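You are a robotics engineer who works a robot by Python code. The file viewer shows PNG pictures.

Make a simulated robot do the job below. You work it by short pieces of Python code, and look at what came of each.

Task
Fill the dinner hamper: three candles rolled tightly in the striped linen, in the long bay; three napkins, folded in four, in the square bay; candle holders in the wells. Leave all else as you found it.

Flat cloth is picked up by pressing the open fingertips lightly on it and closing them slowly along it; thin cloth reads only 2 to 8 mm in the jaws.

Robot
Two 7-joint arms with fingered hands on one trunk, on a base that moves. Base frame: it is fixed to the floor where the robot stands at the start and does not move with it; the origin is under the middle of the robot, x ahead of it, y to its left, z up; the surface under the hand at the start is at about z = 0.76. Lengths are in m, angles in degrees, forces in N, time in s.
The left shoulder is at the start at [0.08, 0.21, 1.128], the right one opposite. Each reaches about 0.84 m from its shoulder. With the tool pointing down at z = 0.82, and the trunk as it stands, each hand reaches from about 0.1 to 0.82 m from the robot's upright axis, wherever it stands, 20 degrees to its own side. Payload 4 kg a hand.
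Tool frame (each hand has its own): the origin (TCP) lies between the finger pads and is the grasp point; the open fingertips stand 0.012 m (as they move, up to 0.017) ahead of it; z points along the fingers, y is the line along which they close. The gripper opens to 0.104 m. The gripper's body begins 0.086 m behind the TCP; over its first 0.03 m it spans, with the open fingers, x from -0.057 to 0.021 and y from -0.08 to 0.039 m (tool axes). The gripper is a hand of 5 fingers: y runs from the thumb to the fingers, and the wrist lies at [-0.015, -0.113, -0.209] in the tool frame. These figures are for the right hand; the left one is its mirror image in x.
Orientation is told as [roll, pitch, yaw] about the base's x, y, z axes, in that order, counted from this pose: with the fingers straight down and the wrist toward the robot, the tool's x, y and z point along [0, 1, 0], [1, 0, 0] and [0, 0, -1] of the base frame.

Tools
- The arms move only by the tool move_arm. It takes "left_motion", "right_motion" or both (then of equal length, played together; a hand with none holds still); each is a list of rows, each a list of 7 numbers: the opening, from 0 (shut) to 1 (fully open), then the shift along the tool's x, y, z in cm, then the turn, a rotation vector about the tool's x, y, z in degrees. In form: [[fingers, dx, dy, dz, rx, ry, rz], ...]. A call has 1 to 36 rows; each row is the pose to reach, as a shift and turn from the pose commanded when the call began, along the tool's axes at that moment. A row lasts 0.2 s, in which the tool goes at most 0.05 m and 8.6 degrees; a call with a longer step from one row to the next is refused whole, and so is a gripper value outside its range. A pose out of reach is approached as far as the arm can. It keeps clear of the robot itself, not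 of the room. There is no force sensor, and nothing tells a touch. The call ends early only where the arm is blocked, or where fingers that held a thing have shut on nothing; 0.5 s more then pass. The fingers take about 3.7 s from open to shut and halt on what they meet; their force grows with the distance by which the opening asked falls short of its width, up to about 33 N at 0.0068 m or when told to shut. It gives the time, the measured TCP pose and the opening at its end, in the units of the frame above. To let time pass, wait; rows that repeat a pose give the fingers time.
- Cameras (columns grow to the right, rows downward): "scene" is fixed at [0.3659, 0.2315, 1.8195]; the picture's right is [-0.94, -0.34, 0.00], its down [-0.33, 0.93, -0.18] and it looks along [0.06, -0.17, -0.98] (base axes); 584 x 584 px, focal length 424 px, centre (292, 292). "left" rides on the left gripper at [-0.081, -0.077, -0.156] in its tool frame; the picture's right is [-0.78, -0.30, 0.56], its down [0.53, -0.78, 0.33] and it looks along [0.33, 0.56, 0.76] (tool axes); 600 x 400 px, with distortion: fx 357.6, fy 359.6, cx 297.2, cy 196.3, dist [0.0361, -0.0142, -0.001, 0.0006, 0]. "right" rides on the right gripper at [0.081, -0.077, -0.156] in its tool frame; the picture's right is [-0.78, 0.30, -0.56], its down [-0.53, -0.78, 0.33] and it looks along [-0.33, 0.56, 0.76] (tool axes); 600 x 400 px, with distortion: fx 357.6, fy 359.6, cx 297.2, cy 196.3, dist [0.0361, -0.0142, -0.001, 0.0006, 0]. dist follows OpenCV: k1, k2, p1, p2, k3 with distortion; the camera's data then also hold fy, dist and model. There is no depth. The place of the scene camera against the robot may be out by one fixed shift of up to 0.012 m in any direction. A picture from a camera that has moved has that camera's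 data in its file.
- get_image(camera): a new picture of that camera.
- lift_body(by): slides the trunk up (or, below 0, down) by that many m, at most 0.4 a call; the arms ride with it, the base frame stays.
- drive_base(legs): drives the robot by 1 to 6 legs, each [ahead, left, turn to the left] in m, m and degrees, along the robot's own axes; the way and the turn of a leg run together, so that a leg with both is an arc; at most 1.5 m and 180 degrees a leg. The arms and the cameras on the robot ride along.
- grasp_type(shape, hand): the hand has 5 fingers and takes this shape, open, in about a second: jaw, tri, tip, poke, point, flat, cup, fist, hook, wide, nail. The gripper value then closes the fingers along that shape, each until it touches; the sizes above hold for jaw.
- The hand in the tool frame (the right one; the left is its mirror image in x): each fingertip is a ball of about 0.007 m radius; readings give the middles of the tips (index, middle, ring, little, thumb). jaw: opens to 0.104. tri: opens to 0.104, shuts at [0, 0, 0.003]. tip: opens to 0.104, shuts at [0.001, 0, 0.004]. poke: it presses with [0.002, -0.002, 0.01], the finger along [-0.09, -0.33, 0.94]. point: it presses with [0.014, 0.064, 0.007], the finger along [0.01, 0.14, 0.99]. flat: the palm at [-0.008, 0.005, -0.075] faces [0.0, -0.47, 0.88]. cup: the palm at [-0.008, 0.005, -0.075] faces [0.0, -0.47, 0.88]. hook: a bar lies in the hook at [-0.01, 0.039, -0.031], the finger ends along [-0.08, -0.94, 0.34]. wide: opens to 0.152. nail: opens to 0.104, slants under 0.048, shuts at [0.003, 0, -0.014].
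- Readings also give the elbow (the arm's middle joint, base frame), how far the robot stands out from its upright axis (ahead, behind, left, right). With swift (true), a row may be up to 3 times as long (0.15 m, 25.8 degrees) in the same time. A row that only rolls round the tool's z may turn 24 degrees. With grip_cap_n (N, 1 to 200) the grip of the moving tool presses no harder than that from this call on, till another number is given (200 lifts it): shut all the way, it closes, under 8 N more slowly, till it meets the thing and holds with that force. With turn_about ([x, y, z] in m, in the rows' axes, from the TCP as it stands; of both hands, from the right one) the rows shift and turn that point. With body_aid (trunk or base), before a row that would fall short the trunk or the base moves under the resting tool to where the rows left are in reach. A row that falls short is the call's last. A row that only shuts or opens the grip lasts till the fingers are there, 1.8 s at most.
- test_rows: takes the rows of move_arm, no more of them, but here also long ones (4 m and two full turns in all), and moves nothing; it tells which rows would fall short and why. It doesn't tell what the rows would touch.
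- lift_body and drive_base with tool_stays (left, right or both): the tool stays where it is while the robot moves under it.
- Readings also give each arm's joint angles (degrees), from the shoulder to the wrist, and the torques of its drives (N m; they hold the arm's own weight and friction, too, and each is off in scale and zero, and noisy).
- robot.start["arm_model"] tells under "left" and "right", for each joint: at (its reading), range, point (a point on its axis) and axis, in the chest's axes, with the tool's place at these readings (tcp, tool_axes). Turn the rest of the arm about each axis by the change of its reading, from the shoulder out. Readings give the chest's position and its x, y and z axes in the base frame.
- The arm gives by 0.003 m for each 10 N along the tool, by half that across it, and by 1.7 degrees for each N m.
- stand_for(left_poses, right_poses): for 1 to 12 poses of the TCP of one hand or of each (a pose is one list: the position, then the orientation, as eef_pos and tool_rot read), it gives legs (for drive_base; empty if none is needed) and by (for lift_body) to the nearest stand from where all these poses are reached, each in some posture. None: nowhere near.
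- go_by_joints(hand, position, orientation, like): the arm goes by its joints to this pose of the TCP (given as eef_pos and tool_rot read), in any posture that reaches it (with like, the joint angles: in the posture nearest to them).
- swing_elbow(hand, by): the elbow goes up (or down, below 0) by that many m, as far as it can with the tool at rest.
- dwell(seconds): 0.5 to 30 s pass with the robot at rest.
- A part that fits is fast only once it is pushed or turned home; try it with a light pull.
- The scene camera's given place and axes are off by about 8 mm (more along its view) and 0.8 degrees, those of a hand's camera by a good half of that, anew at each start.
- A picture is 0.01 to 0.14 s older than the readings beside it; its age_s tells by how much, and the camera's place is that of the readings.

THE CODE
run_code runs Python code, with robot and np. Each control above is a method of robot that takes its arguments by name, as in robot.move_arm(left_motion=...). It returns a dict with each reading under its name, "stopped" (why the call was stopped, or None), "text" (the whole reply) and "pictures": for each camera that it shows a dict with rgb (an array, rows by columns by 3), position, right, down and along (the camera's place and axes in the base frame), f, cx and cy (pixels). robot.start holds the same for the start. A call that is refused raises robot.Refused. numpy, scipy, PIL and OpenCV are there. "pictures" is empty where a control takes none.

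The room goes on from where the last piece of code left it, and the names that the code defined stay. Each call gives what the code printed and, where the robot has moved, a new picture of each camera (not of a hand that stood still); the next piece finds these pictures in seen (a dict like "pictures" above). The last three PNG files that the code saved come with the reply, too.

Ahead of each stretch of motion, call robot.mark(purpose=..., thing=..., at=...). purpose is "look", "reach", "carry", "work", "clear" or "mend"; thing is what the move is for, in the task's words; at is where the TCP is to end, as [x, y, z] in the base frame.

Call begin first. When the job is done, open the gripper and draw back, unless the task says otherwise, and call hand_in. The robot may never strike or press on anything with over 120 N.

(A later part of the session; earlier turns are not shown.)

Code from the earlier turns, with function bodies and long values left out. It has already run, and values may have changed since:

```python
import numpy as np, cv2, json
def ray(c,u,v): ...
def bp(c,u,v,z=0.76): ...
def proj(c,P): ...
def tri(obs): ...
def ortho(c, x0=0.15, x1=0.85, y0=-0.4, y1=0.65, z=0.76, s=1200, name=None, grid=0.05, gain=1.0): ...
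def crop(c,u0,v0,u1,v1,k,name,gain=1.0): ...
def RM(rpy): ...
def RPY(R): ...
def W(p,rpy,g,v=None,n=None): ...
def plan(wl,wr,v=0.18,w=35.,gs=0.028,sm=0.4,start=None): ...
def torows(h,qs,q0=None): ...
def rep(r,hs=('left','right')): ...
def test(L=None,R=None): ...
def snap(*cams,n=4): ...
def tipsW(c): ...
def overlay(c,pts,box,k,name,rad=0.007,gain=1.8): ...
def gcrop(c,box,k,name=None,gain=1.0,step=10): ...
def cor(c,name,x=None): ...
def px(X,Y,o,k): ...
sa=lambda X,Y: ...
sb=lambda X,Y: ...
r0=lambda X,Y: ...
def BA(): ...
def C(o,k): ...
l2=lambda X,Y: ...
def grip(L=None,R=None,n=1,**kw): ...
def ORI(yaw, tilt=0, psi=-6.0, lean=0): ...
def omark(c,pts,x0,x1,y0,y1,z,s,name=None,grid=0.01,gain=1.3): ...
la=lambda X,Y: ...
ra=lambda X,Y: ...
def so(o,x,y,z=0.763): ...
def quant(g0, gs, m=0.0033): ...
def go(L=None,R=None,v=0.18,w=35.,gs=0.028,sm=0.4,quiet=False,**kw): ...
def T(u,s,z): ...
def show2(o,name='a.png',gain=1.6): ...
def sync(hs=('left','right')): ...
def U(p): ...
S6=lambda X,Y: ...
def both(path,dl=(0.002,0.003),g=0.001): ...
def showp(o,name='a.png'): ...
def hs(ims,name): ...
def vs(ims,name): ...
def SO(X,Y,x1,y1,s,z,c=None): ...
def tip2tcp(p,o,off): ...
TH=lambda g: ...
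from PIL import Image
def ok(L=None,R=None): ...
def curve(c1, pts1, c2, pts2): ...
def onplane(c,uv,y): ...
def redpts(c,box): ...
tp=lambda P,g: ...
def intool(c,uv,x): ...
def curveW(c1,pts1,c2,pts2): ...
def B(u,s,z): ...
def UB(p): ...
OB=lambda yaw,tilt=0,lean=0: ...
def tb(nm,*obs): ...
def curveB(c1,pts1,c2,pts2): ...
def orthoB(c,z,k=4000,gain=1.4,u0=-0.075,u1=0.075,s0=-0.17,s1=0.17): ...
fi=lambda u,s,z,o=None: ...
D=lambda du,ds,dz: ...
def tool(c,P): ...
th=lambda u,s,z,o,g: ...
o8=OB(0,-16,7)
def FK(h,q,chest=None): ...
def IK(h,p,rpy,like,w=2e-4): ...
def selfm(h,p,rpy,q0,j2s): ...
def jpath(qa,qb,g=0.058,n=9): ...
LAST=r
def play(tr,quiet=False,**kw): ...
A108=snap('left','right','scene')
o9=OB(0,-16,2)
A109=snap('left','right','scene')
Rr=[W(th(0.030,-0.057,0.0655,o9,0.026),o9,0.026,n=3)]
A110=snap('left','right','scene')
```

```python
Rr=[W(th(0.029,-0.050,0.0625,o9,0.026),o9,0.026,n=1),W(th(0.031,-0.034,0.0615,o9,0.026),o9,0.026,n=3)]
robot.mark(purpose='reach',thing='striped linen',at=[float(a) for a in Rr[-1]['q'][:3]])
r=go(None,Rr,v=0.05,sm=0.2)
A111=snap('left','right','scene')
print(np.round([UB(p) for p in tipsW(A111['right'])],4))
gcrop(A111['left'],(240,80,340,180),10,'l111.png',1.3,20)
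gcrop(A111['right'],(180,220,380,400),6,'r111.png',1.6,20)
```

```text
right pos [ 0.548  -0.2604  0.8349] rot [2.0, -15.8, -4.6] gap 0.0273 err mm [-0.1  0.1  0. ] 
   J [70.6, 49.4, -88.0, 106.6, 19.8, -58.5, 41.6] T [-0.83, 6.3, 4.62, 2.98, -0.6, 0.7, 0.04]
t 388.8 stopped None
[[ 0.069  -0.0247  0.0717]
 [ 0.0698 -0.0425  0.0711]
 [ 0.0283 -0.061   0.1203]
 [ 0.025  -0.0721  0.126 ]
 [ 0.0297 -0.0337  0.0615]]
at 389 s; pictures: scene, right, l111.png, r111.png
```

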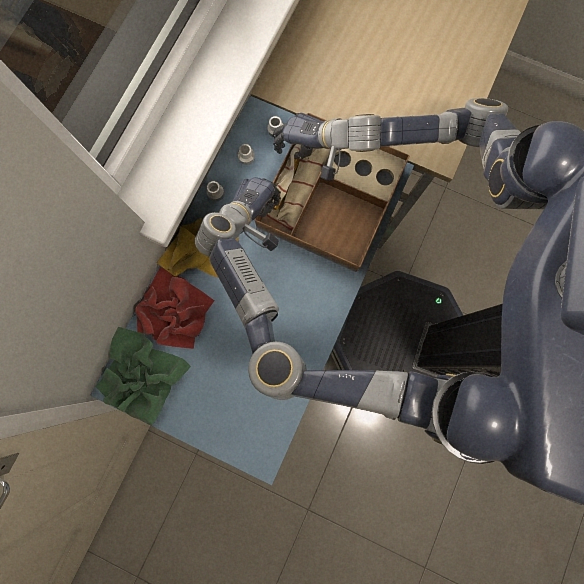

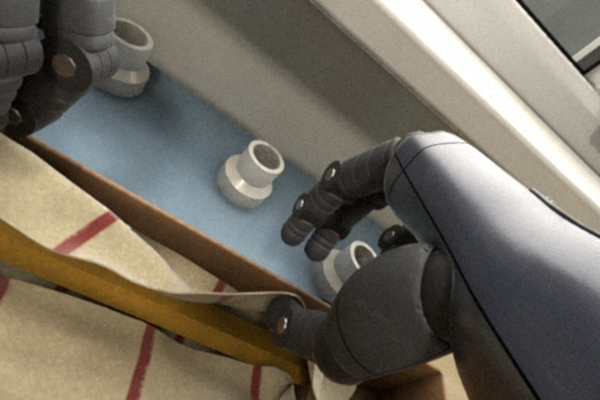

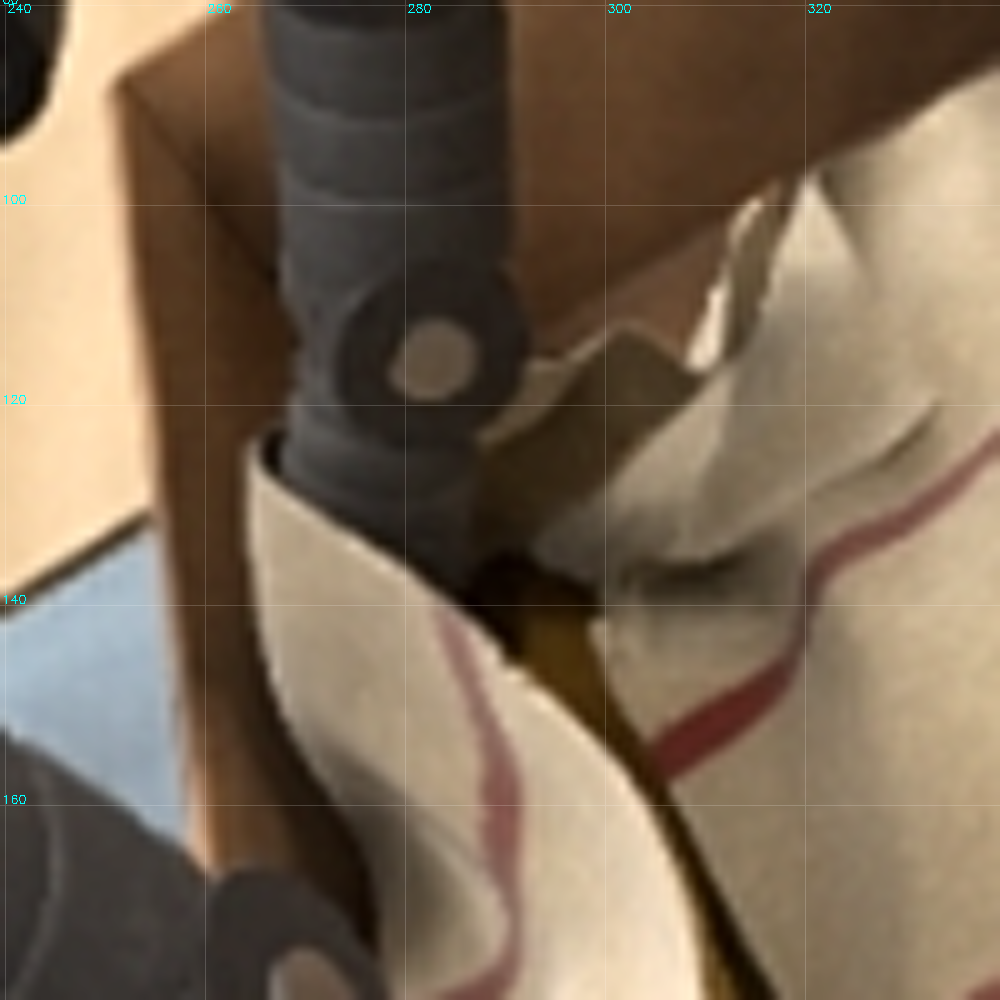

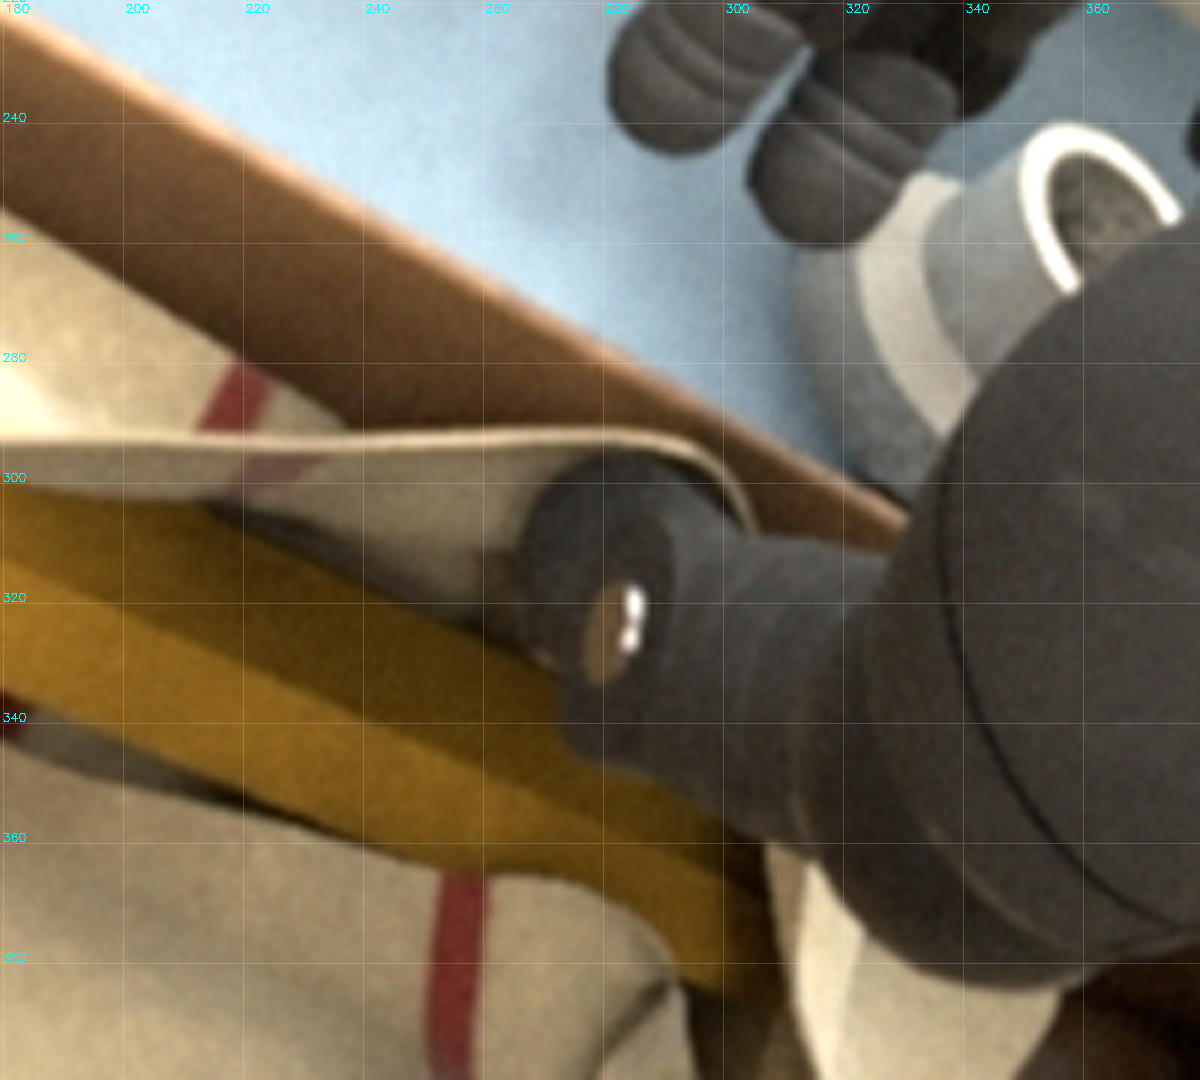

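```python
cl,cr=A111['left'],A111['right']
tb('edge apex',(cl,264.5,125),(cr,288,292))
tb('s3 end',(cl,285,141),(cr,222,293))
tb('thumb IP',(cl,282.5,115.5),(cr,280.5,325))
print('exp',UB(A111['right']['tcp'][:3]+RM(A111['right']['tcp'][3:6])@np.array([0.008,-0.032,-0.017])))
cl,cr=A110['left'],A110['right']
tb('edge apex 110',(cl,262,112),(cr,290,295))
```

```text
edge apex [ 0.0292 -0.0292  0.0787] [0.0044 0.0044]
s3 end [ 0.0161 -0.0005  0.0741] [0.0044 0.0044]
thumb IP [ 0.0123 -0.0285  0.0784] [0.0041 0.0041]
exp [ 0.0137 -0.0266  0.0778]
edge apex 110 [ 0.0317 -0.0577  0.0757] [0.0038 0.0038]
at 389 s; pictures: none, as the robot has not moved
```

```python
Rr=[W(th(0.031,-0.034,0.0635,o9,0.014),o9,0.014,n=3),W(th(0.031,-0.034,0.0635,o9,0.001),o9,0.001,n=4),W(th(0.031,-0.034,0.0635,o9,0.001),o9,0.001,n=1)]
robot.mark(purpose='reach',thing='striped linen',at=[float(a) for a in Rr[-1]['q'][:3]])
r=go(None,Rr,v=0.05,sm=0.1,grip_cap_n=10)
A112=snap('left','right','scene')
print(np.round([UB(p) for p in tipsW(A112['right'])],4))
gcrop(A112['left'],(230,70,430,340),4,'l112.png',1.3,20)
gcrop(A112['right'],(180,180,380,400),5,'r112.png',1.6,20)
```

```text
right pos [ 0.5368 -0.2597  0.834 ] rot [2.0, -15.8, -4.5] gap 0.0 err mm [ 0.6 -0.1  0.6] 
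   J [73.0, 48.3, -89.5, 108.8, 18.9, -58.9, 41.3] T [-0.68, 6.41, 4.81, 3.52, -0.55, 0.72, -0.06]
t 391.7 stopped None
[[ 0.0404 -0.0257  0.0658]
 [ 0.0414 -0.0431  0.0647]
 [ 0.0163 -0.0619  0.12  ]
 [ 0.0138 -0.073   0.1255]
 [ 0.0322 -0.0346  0.0631]]
at 392 s; pictures: scene, right, l112.png, r112.png
```

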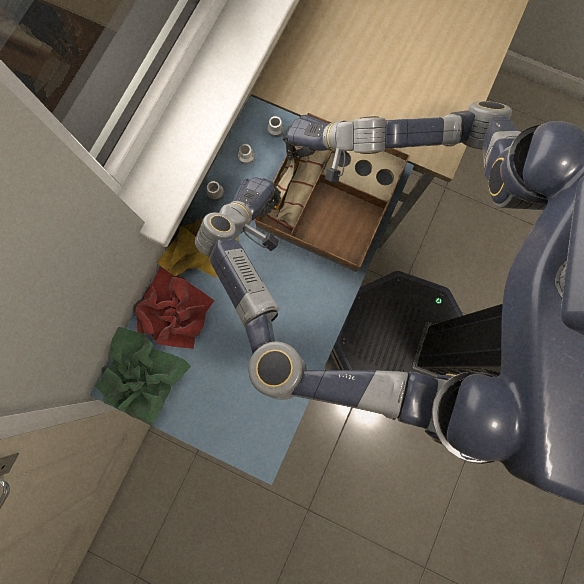

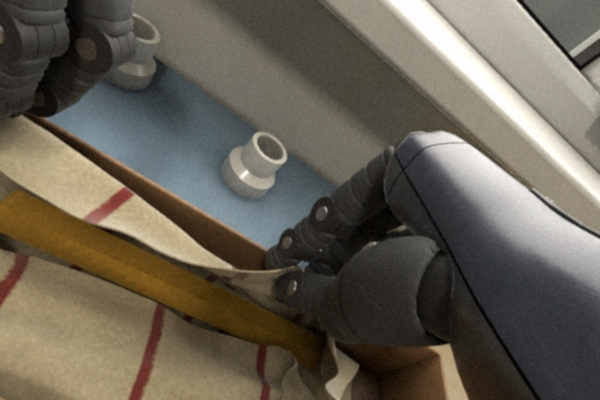

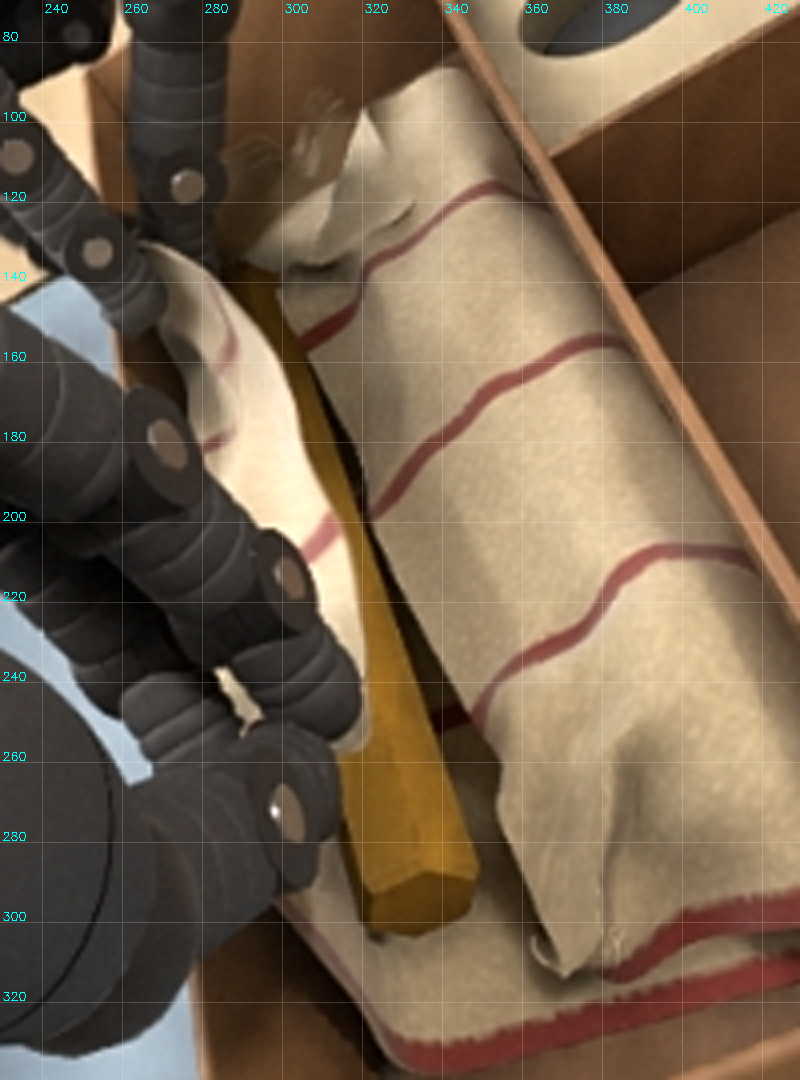

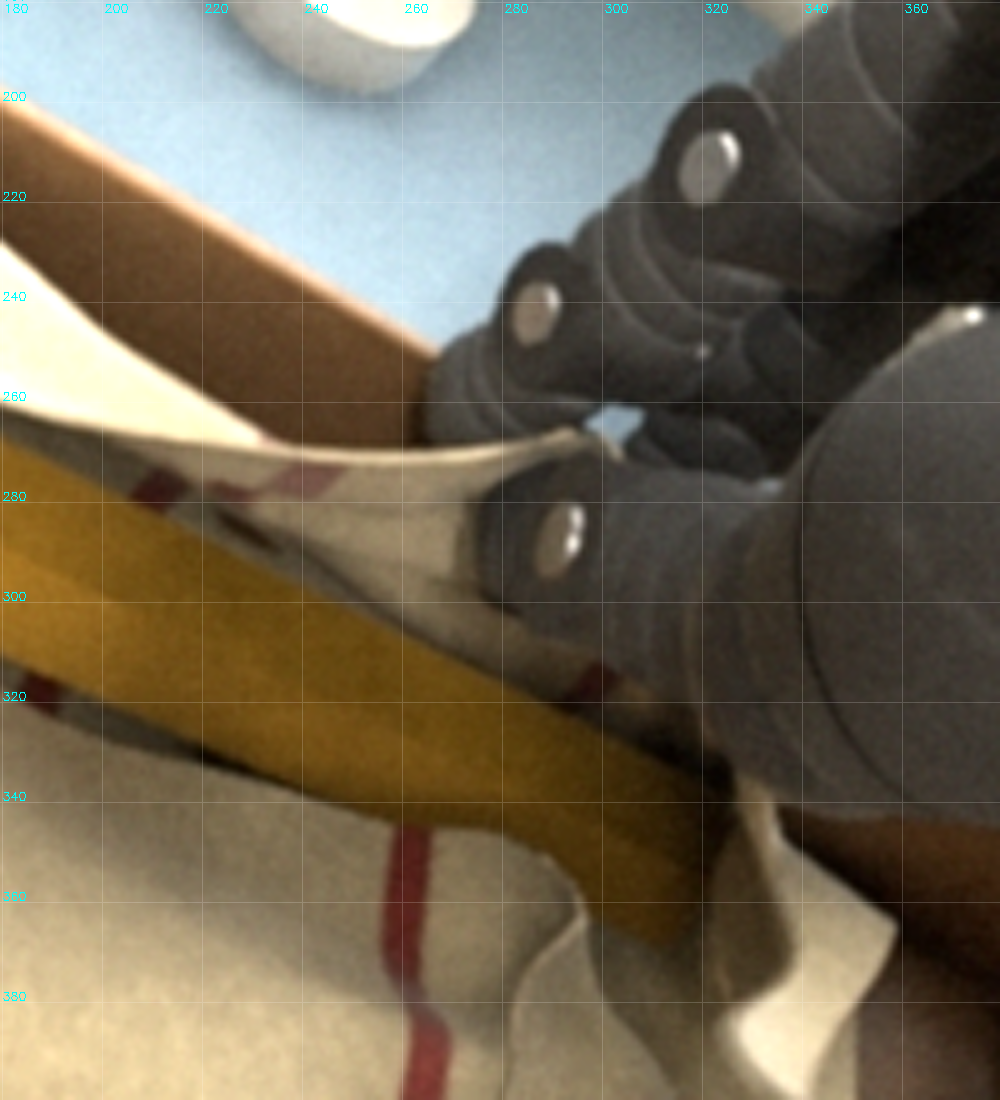

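```python
oR=OB(0,8,2);oL=OB(-90,16,-12)
Rr=[W(B(0.026,-0.052,0.070),OB(0,-8,2),0.001),W(B(0.000,-0.054,0.071),oR,0.001)]
Ll=[W(B(0.020,0.113,0.079),OB(-90,10,-14),0.001),W(B(-0.005,0.114,0.080),oL,0.001)]
print(ok(Ll,Rr))
robot.mark(purpose='work',thing='striped linen',at=[float(a) for a in Rr[-1]['q'][:3]])
r=go(Ll,Rr,v=0.03,w=20,sm=0.3)
A113=snap('left','right','scene')
gcrop(A113['left'],(200,60,460,380),4,'l113.png',1.3,20)
gcrop(A113['right'],(0,60,420,400),3,'r113.png',1.6,20)
Image.fromarray(orthoB(A113['scene'],0.03)).save('o113.png')
```

```text
OK
left pos [ 0.5049 -0.1114  0.8447] rot [-16.3, -11.6, -91.5] gap 0.0042 err mm [-1.2 -2.9 -0.3] 
   J [3.8, 79.2, -95.0, 44.8, 137.7, -64.7, -63.2] T [1.92, 13.41, 4.38, 1.35, 0.06, -0.5, -0.05]
right pos [ 0.4973 -0.2732  0.8367] rot [2.5, 8.1, -4.4] gap 0.0 err mm [0.  3.1 0.7] 
   J [65.1, 61.2, -80.8, 102.2, 47.8, -78.9, 36.3] T [1.16, 8.38, 4.98, 0.41, -1.37, -0.12, -0.31]
t 394.6 stopped None
at 395 s; pictures: scene, right, left, l113.png, r113.png, o113.png
```

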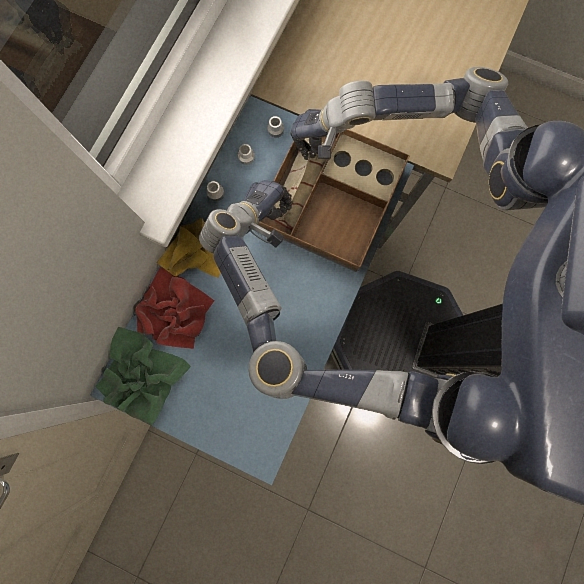

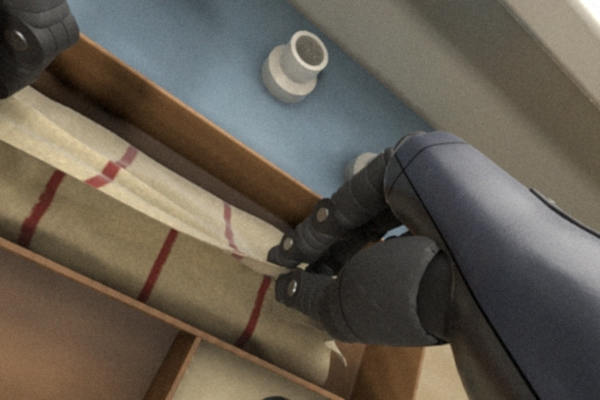

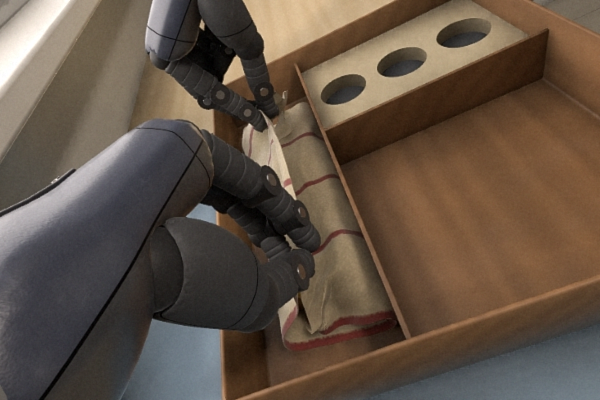

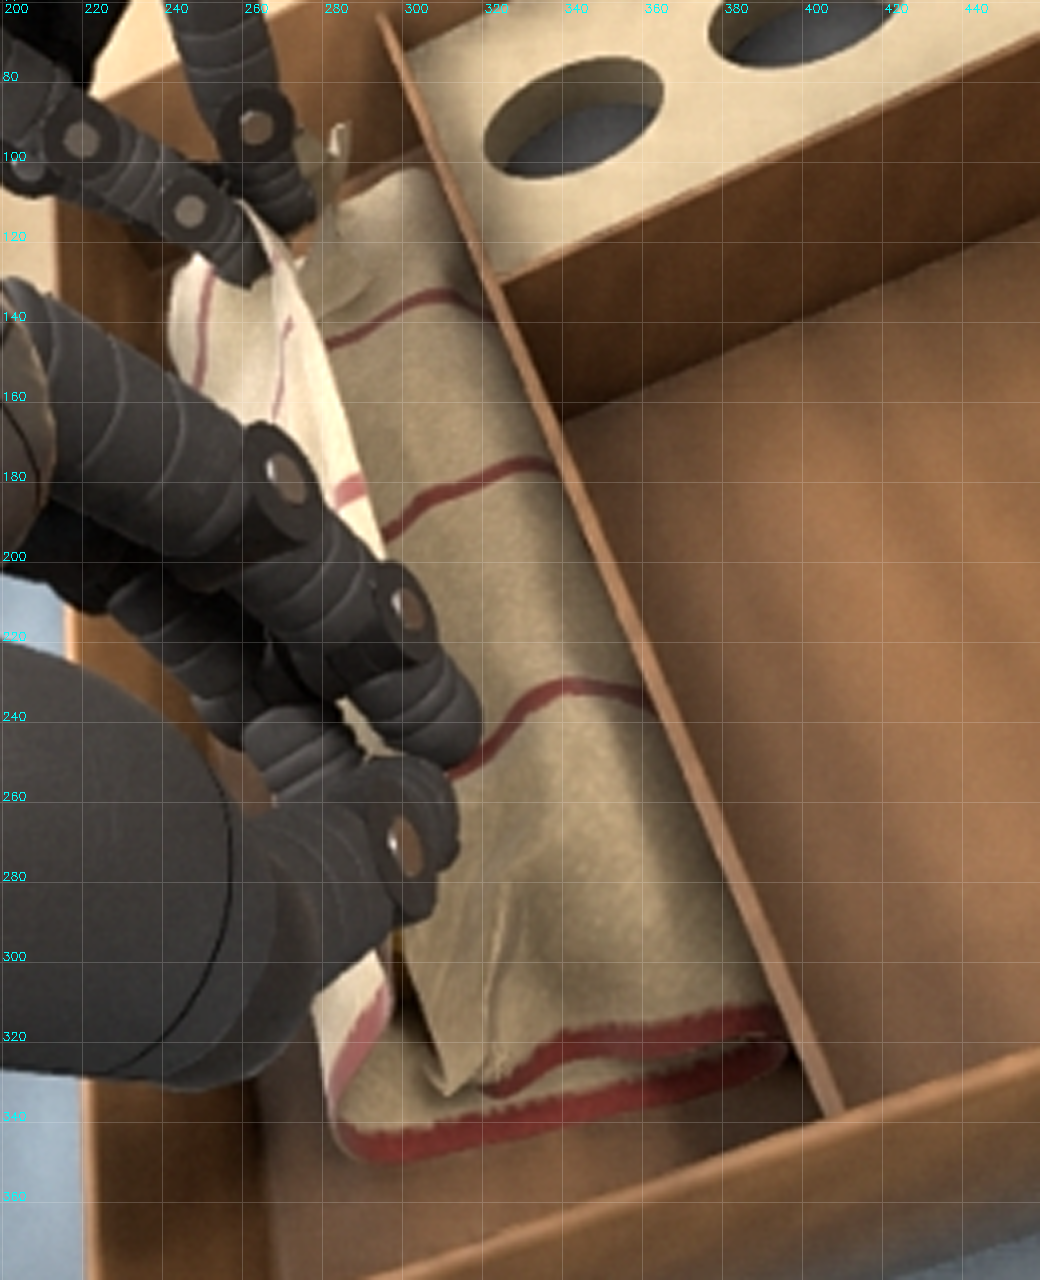

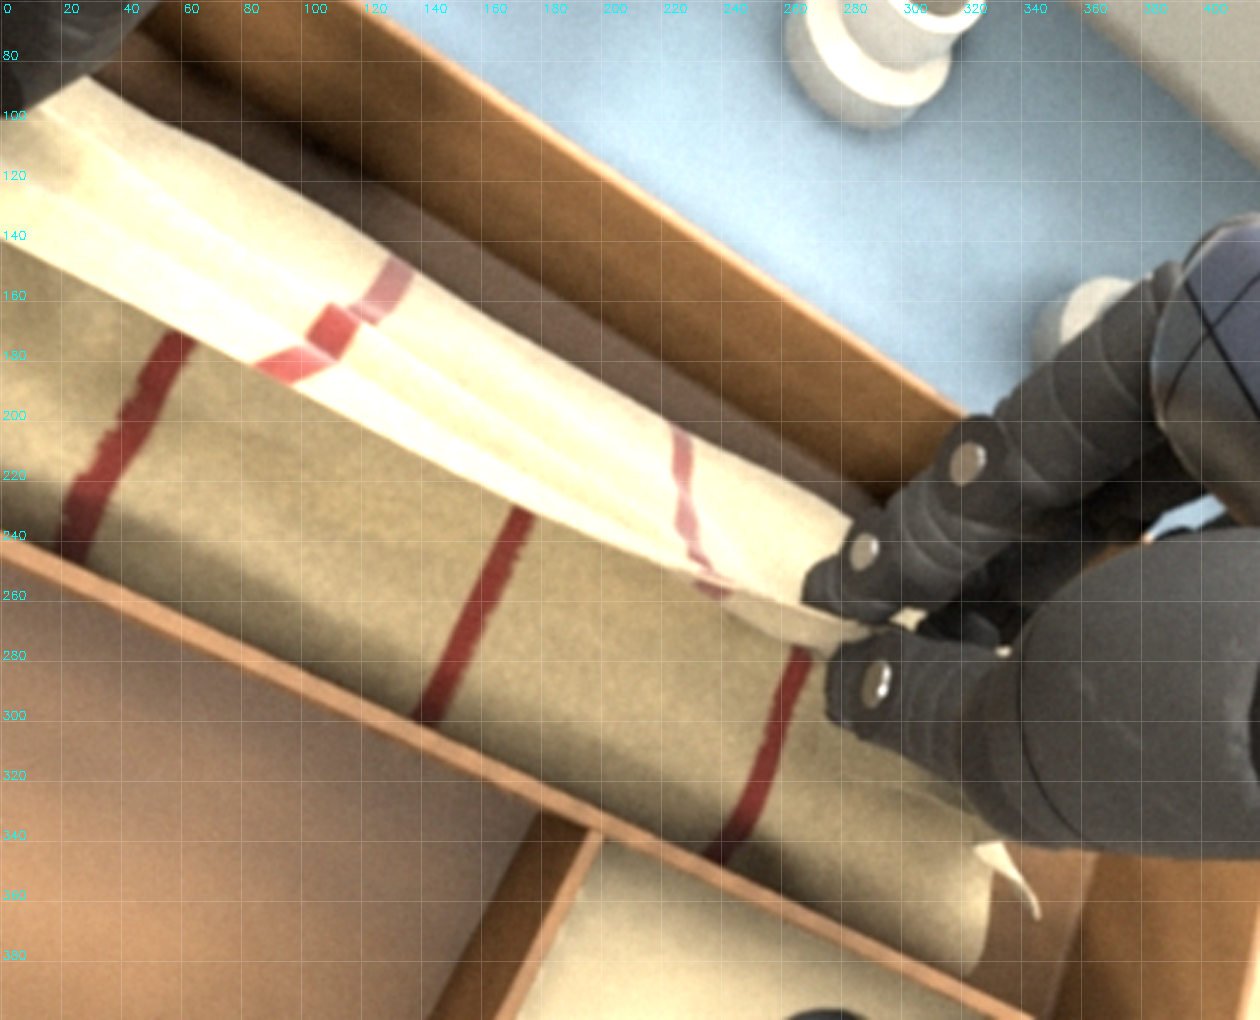

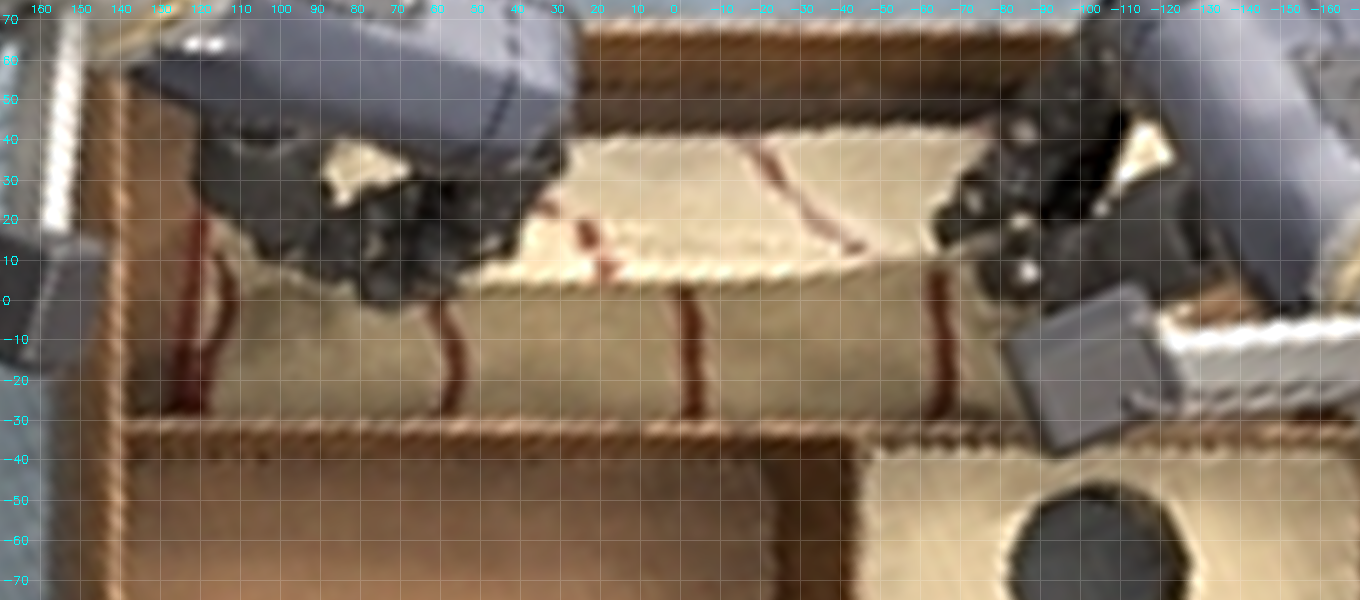

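```python
Rr=[W(B(-0.003,-0.045,0.070),OB(0,10,2),0.001),W(B(-0.018,-0.045,0.062),OB(0,22,2),0.001)]
Ll=[W(B(-0.007,0.113,0.079),OB(-90,16,-12),0.001),W(B(-0.024,0.113,0.070),OB(-90,24,-10),0.001)]
print(ok(Ll,Rr))
robot.mark(purpose='work',thing='striped linen',at=[float(a) for a in Rr[-1]['q'][:3]])
r=go(Ll,Rr,v=0.03,w=20,sm=0.3)
A114=snap('left','right','scene')
gcrop(A114['left'],(180,60,440,380),4,'l114.png',1.3,20)
gcrop(A114['right'],(0,60,420,400),3,'r114.png',1.3,20)
Image.fromarray(orthoB(A114['scene'],0.02)).save('o114.png')
```

```text
OK
left pos [ 0.4874 -0.1084  0.8344] rot [-24.0, -9.0, -90.7] gap 0.0042 err mm [ 0.4 -0.5 -0.6] 
   J [1.2, 77.7, -95.0, 40.2, 138.8, -70.6, -60.0] T [0.27, 13.7, 4.43, 1.94, 0.69, -0.14, -0.12]
right pos [ 0.4801 -0.2655  0.8274] rot [2.2, 22.1, -4.7] gap 0.0 err mm [0.  0.4 0.4] 
   J [58.1, 64.9, -78.9, 93.8, 57.8, -88.2, 35.8] T [-0.01, 8.69, 4.88, 1.4, -0.48, 0.04, -0.09]
t 397.0 stopped None
at 397 s; pictures: scene, right, left, l114.png, r114.png, o114.png
```

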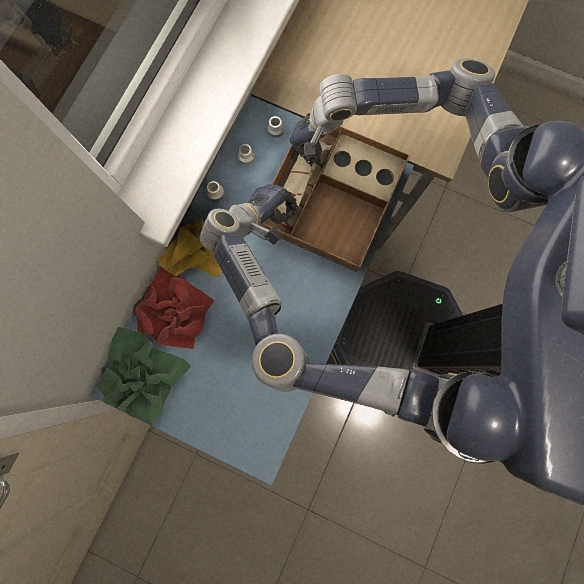

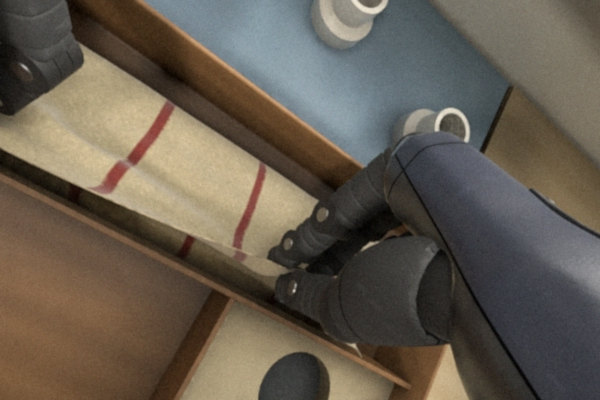

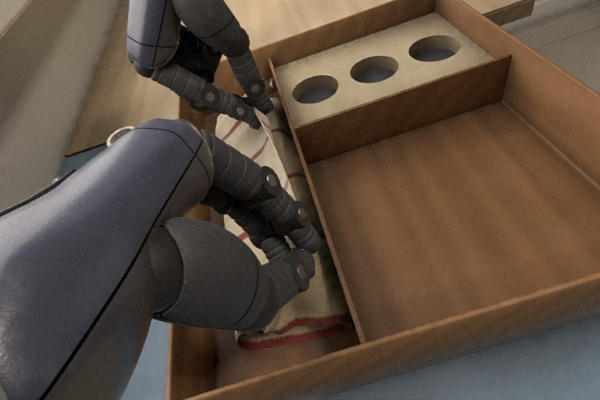

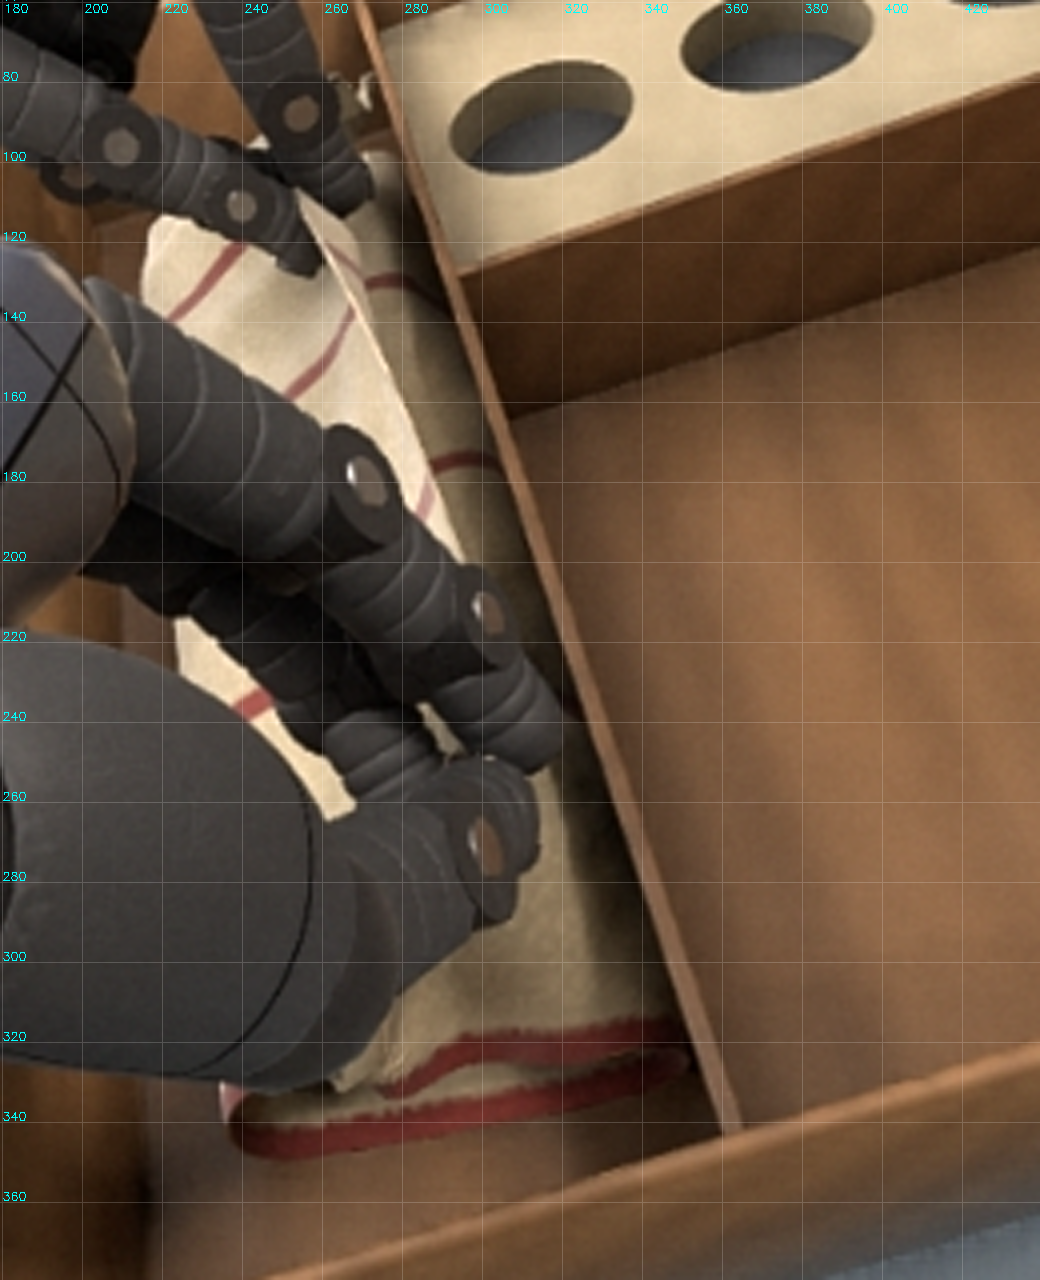

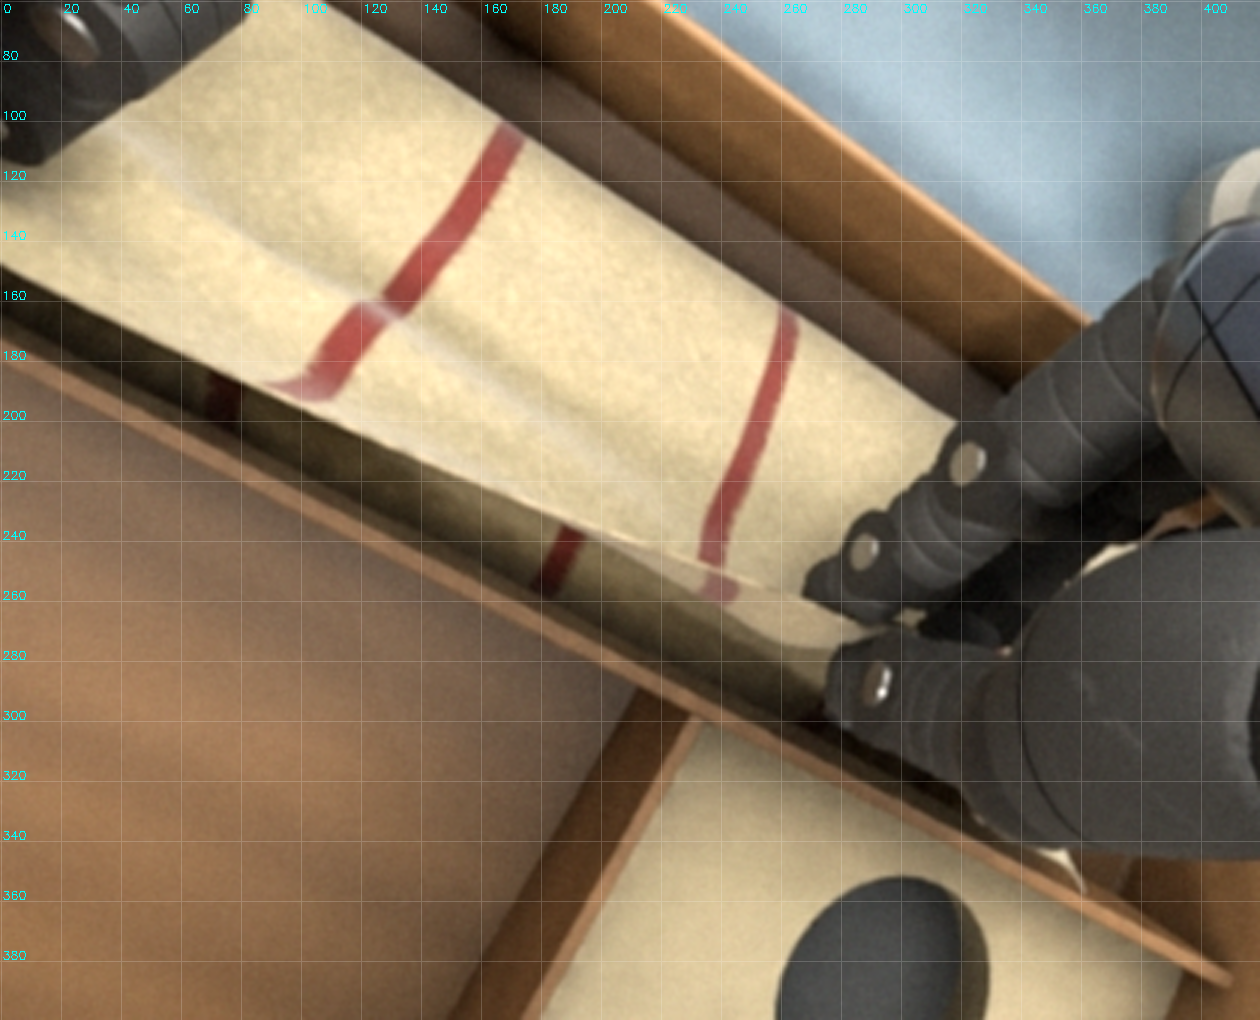

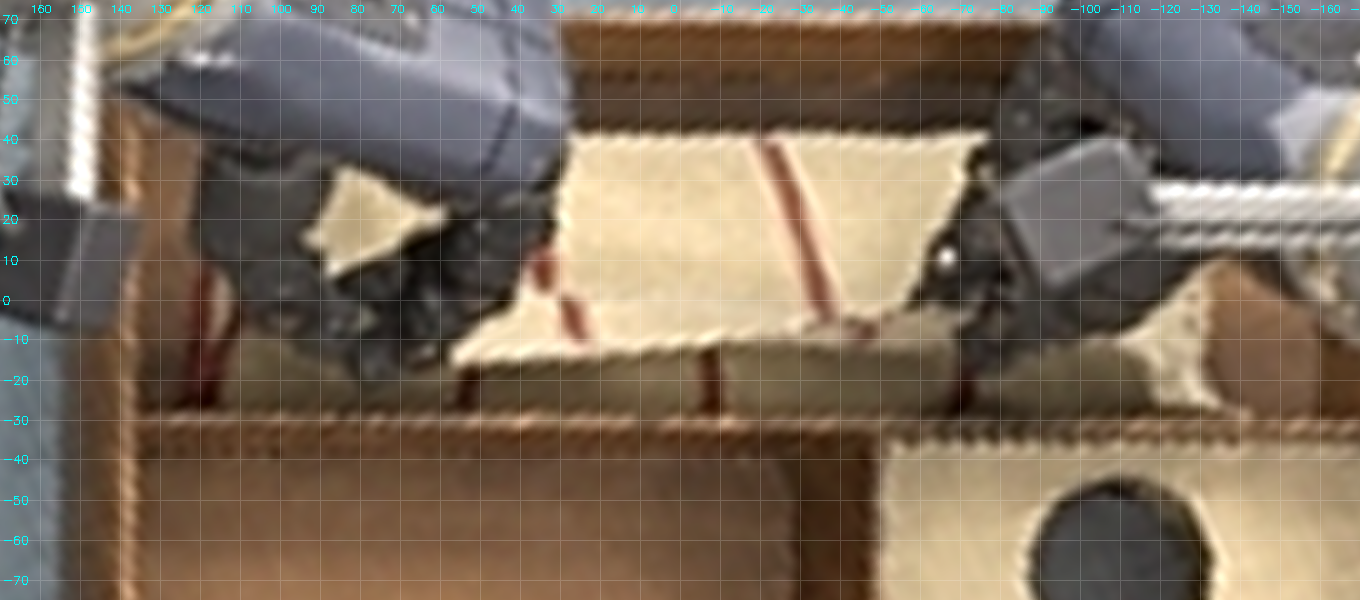

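```python
Rr=[W(B(-0.027,-0.046,0.051),OB(0,32,2),0.001),W(B(-0.0305,-0.046,0.041),OB(0,38,2),0.001)]
Ll=[W(B(-0.032,0.112,0.060),OB(-90,30,-8),0.001),W(B(-0.036,0.112,0.054),OB(-90,34,-8),0.001)]
print(ok(Ll,Rr))
for q,h in [(Rr[-1]['q'],'right'),(Ll[-1]['q'],'left')]:
    R_=RM(q[3:6]);print(h,np.round([UB(q[:3]+R_@np.array(t)) for t in LAST[h+'_fingertips']],4))
q=Rr[-1]['q'];R_=RM(q[3:6])
for nm,t in [('DIP',(0,0.0164,-0.0086)),('PIP',(0,0.0264,-0.0323)),('MCP',(0,0.03,-0.075)),('ringPIP',(-0.025,0.035,-0.045)),('thumbIP',(0,-0.015,-0.016))]: print(nm,UB(q[:3]+R_@np.array(t)))
```

```text
OK
right [[-0.0313 -0.0351  0.0367]
 [-0.0336 -0.0568  0.0371]
 [ 0.0056 -0.0737  0.0964]
 [ 0.0078 -0.0858  0.0999]
 [-0.0391 -0.0468  0.042 ]]
left [[-0.0457  0.1032  0.0569]
 [-0.0299  0.1044  0.0474]
 [ 0.0202  0.1264  0.0925]
 [ 0.0334  0.1275  0.0908]
 [-0.0374  0.1139  0.0529]]
DIP [-0.0123 -0.0463  0.0377]
PIP [ 0.0102 -0.0471  0.0502]
MCP [ 0.0393 -0.0486  0.0816]
ringPIP [ 0.0242 -0.0726  0.0542]
thumbIP [-0.0325 -0.0466  0.0628]
at 397 s; pictures: scene
```

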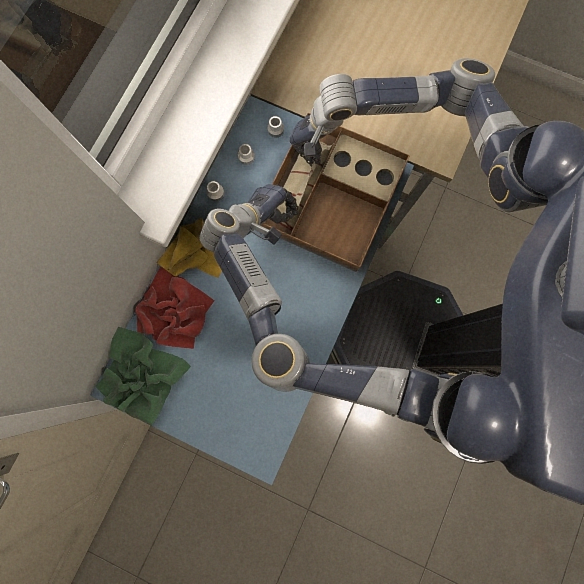

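```python
Rr=[W(B(-0.026,-0.046,0.053),OB(0,28,2),0.001),W(B(-0.0275,-0.046,0.0445),OB(0,31,2),0.001)]
Ll=[W(B(-0.032,0.112,0.060),OB(-90,30,-8),0.001),W(B(-0.036,0.112,0.0545),OB(-90,33,-8),0.001)]
robot.mark(purpose='work',thing='striped linen',at=[float(a) for a in Rr[-1]['q'][:3]])
r=go(Ll,Rr,v=0.03,w=20,sm=0.2)
A115=snap('left','right')
Rr=[W(B(-0.0235,-0.046,0.047),OB(0,31,2),0.016,n=4),W(B(-0.020,-0.046,0.066),OB(0,26,2),0.022),W(B(-0.015,-0.05,0.10),OB(0,12,2),0.022)]
Ll=[W(B(-0.036,0.112,0.056),OB(-90,33,-8),0.018,n=4),W(B(-0.034,0.112,0.074),OB(-90,30,-8),0.024),W(B(-0.025,0.125,0.105),OB(-90,15,-8),0.024)]
print(ok(Ll,Rr))
robot.mark(purpose='clear',thing='striped linen',at=[float(a) for a in Rr[-1]['q'][:3]])
r=go(Ll,Rr,v=0.06,w=25,sm=0.2)
A116=snap('left','right','scene')
gcrop(A116['left'],(180,60,440,380),4,'l116.png',1.3,20)
gcrop(A116['right'],(0,60,420,400),3,'r116.png',1.3,20)
Image.fromarray(orthoB(A116['scene'],0.02)).save('o116.png')
```

```text
left pos [ 0.4751 -0.1085  0.819 ] rot [-33.2, -6.5, -90.3] gap 0.0042 err mm [ 0.1 -0.6 -0.5] 
   J [-5.5, 74.5, -91.8, 27.4, 138.7, -80.8, -58.9] T [0.95, 14.35, 3.13, 2.11, 0.69, -0.5, -0.14]
right pos [ 0.4722 -0.266   0.8128] rot [2.1, 31.2, -4.7] gap 0.0 err mm [1.7 0.1 3.3] 
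   J [53.8, 65.5, -78.5, 85.6, 62.6, -92.7, 33.1] T [-0.57, 7.37, 2.06, 0.74, -0.13, -0.31, -0.15]
t 398.5 stopped None
OK
left pos [ 0.4874 -0.0961  0.8699] rot [-14.8, -7.6, -92.6] gap 0.0247 err mm [ 0.4 -0.2 -0.1] 
   J [8.4, 82.7, -93.7, 55.2, 131.2, -64.4, -54.8] T [-0.67, 12.55, 5.45, 2.29, 0.86, 0.21, -0.1]
right pos [ 0.4826 -0.2711  0.8656] rot [1.9, 12.2, -4.9] gap 0.0224 err mm [-0.1  0.   0.6] 
   J [63.1, 65.8, -76.9, 103.2, 54.2, -86.4, 38.1] T [-1.03, 8.39, 5.1, 1.98, -0.29, 0.31, 0.02]
t 401.1 stopped None
at 401 s; pictures: scene, right, left, l116.png, r116.png, o116.png
```

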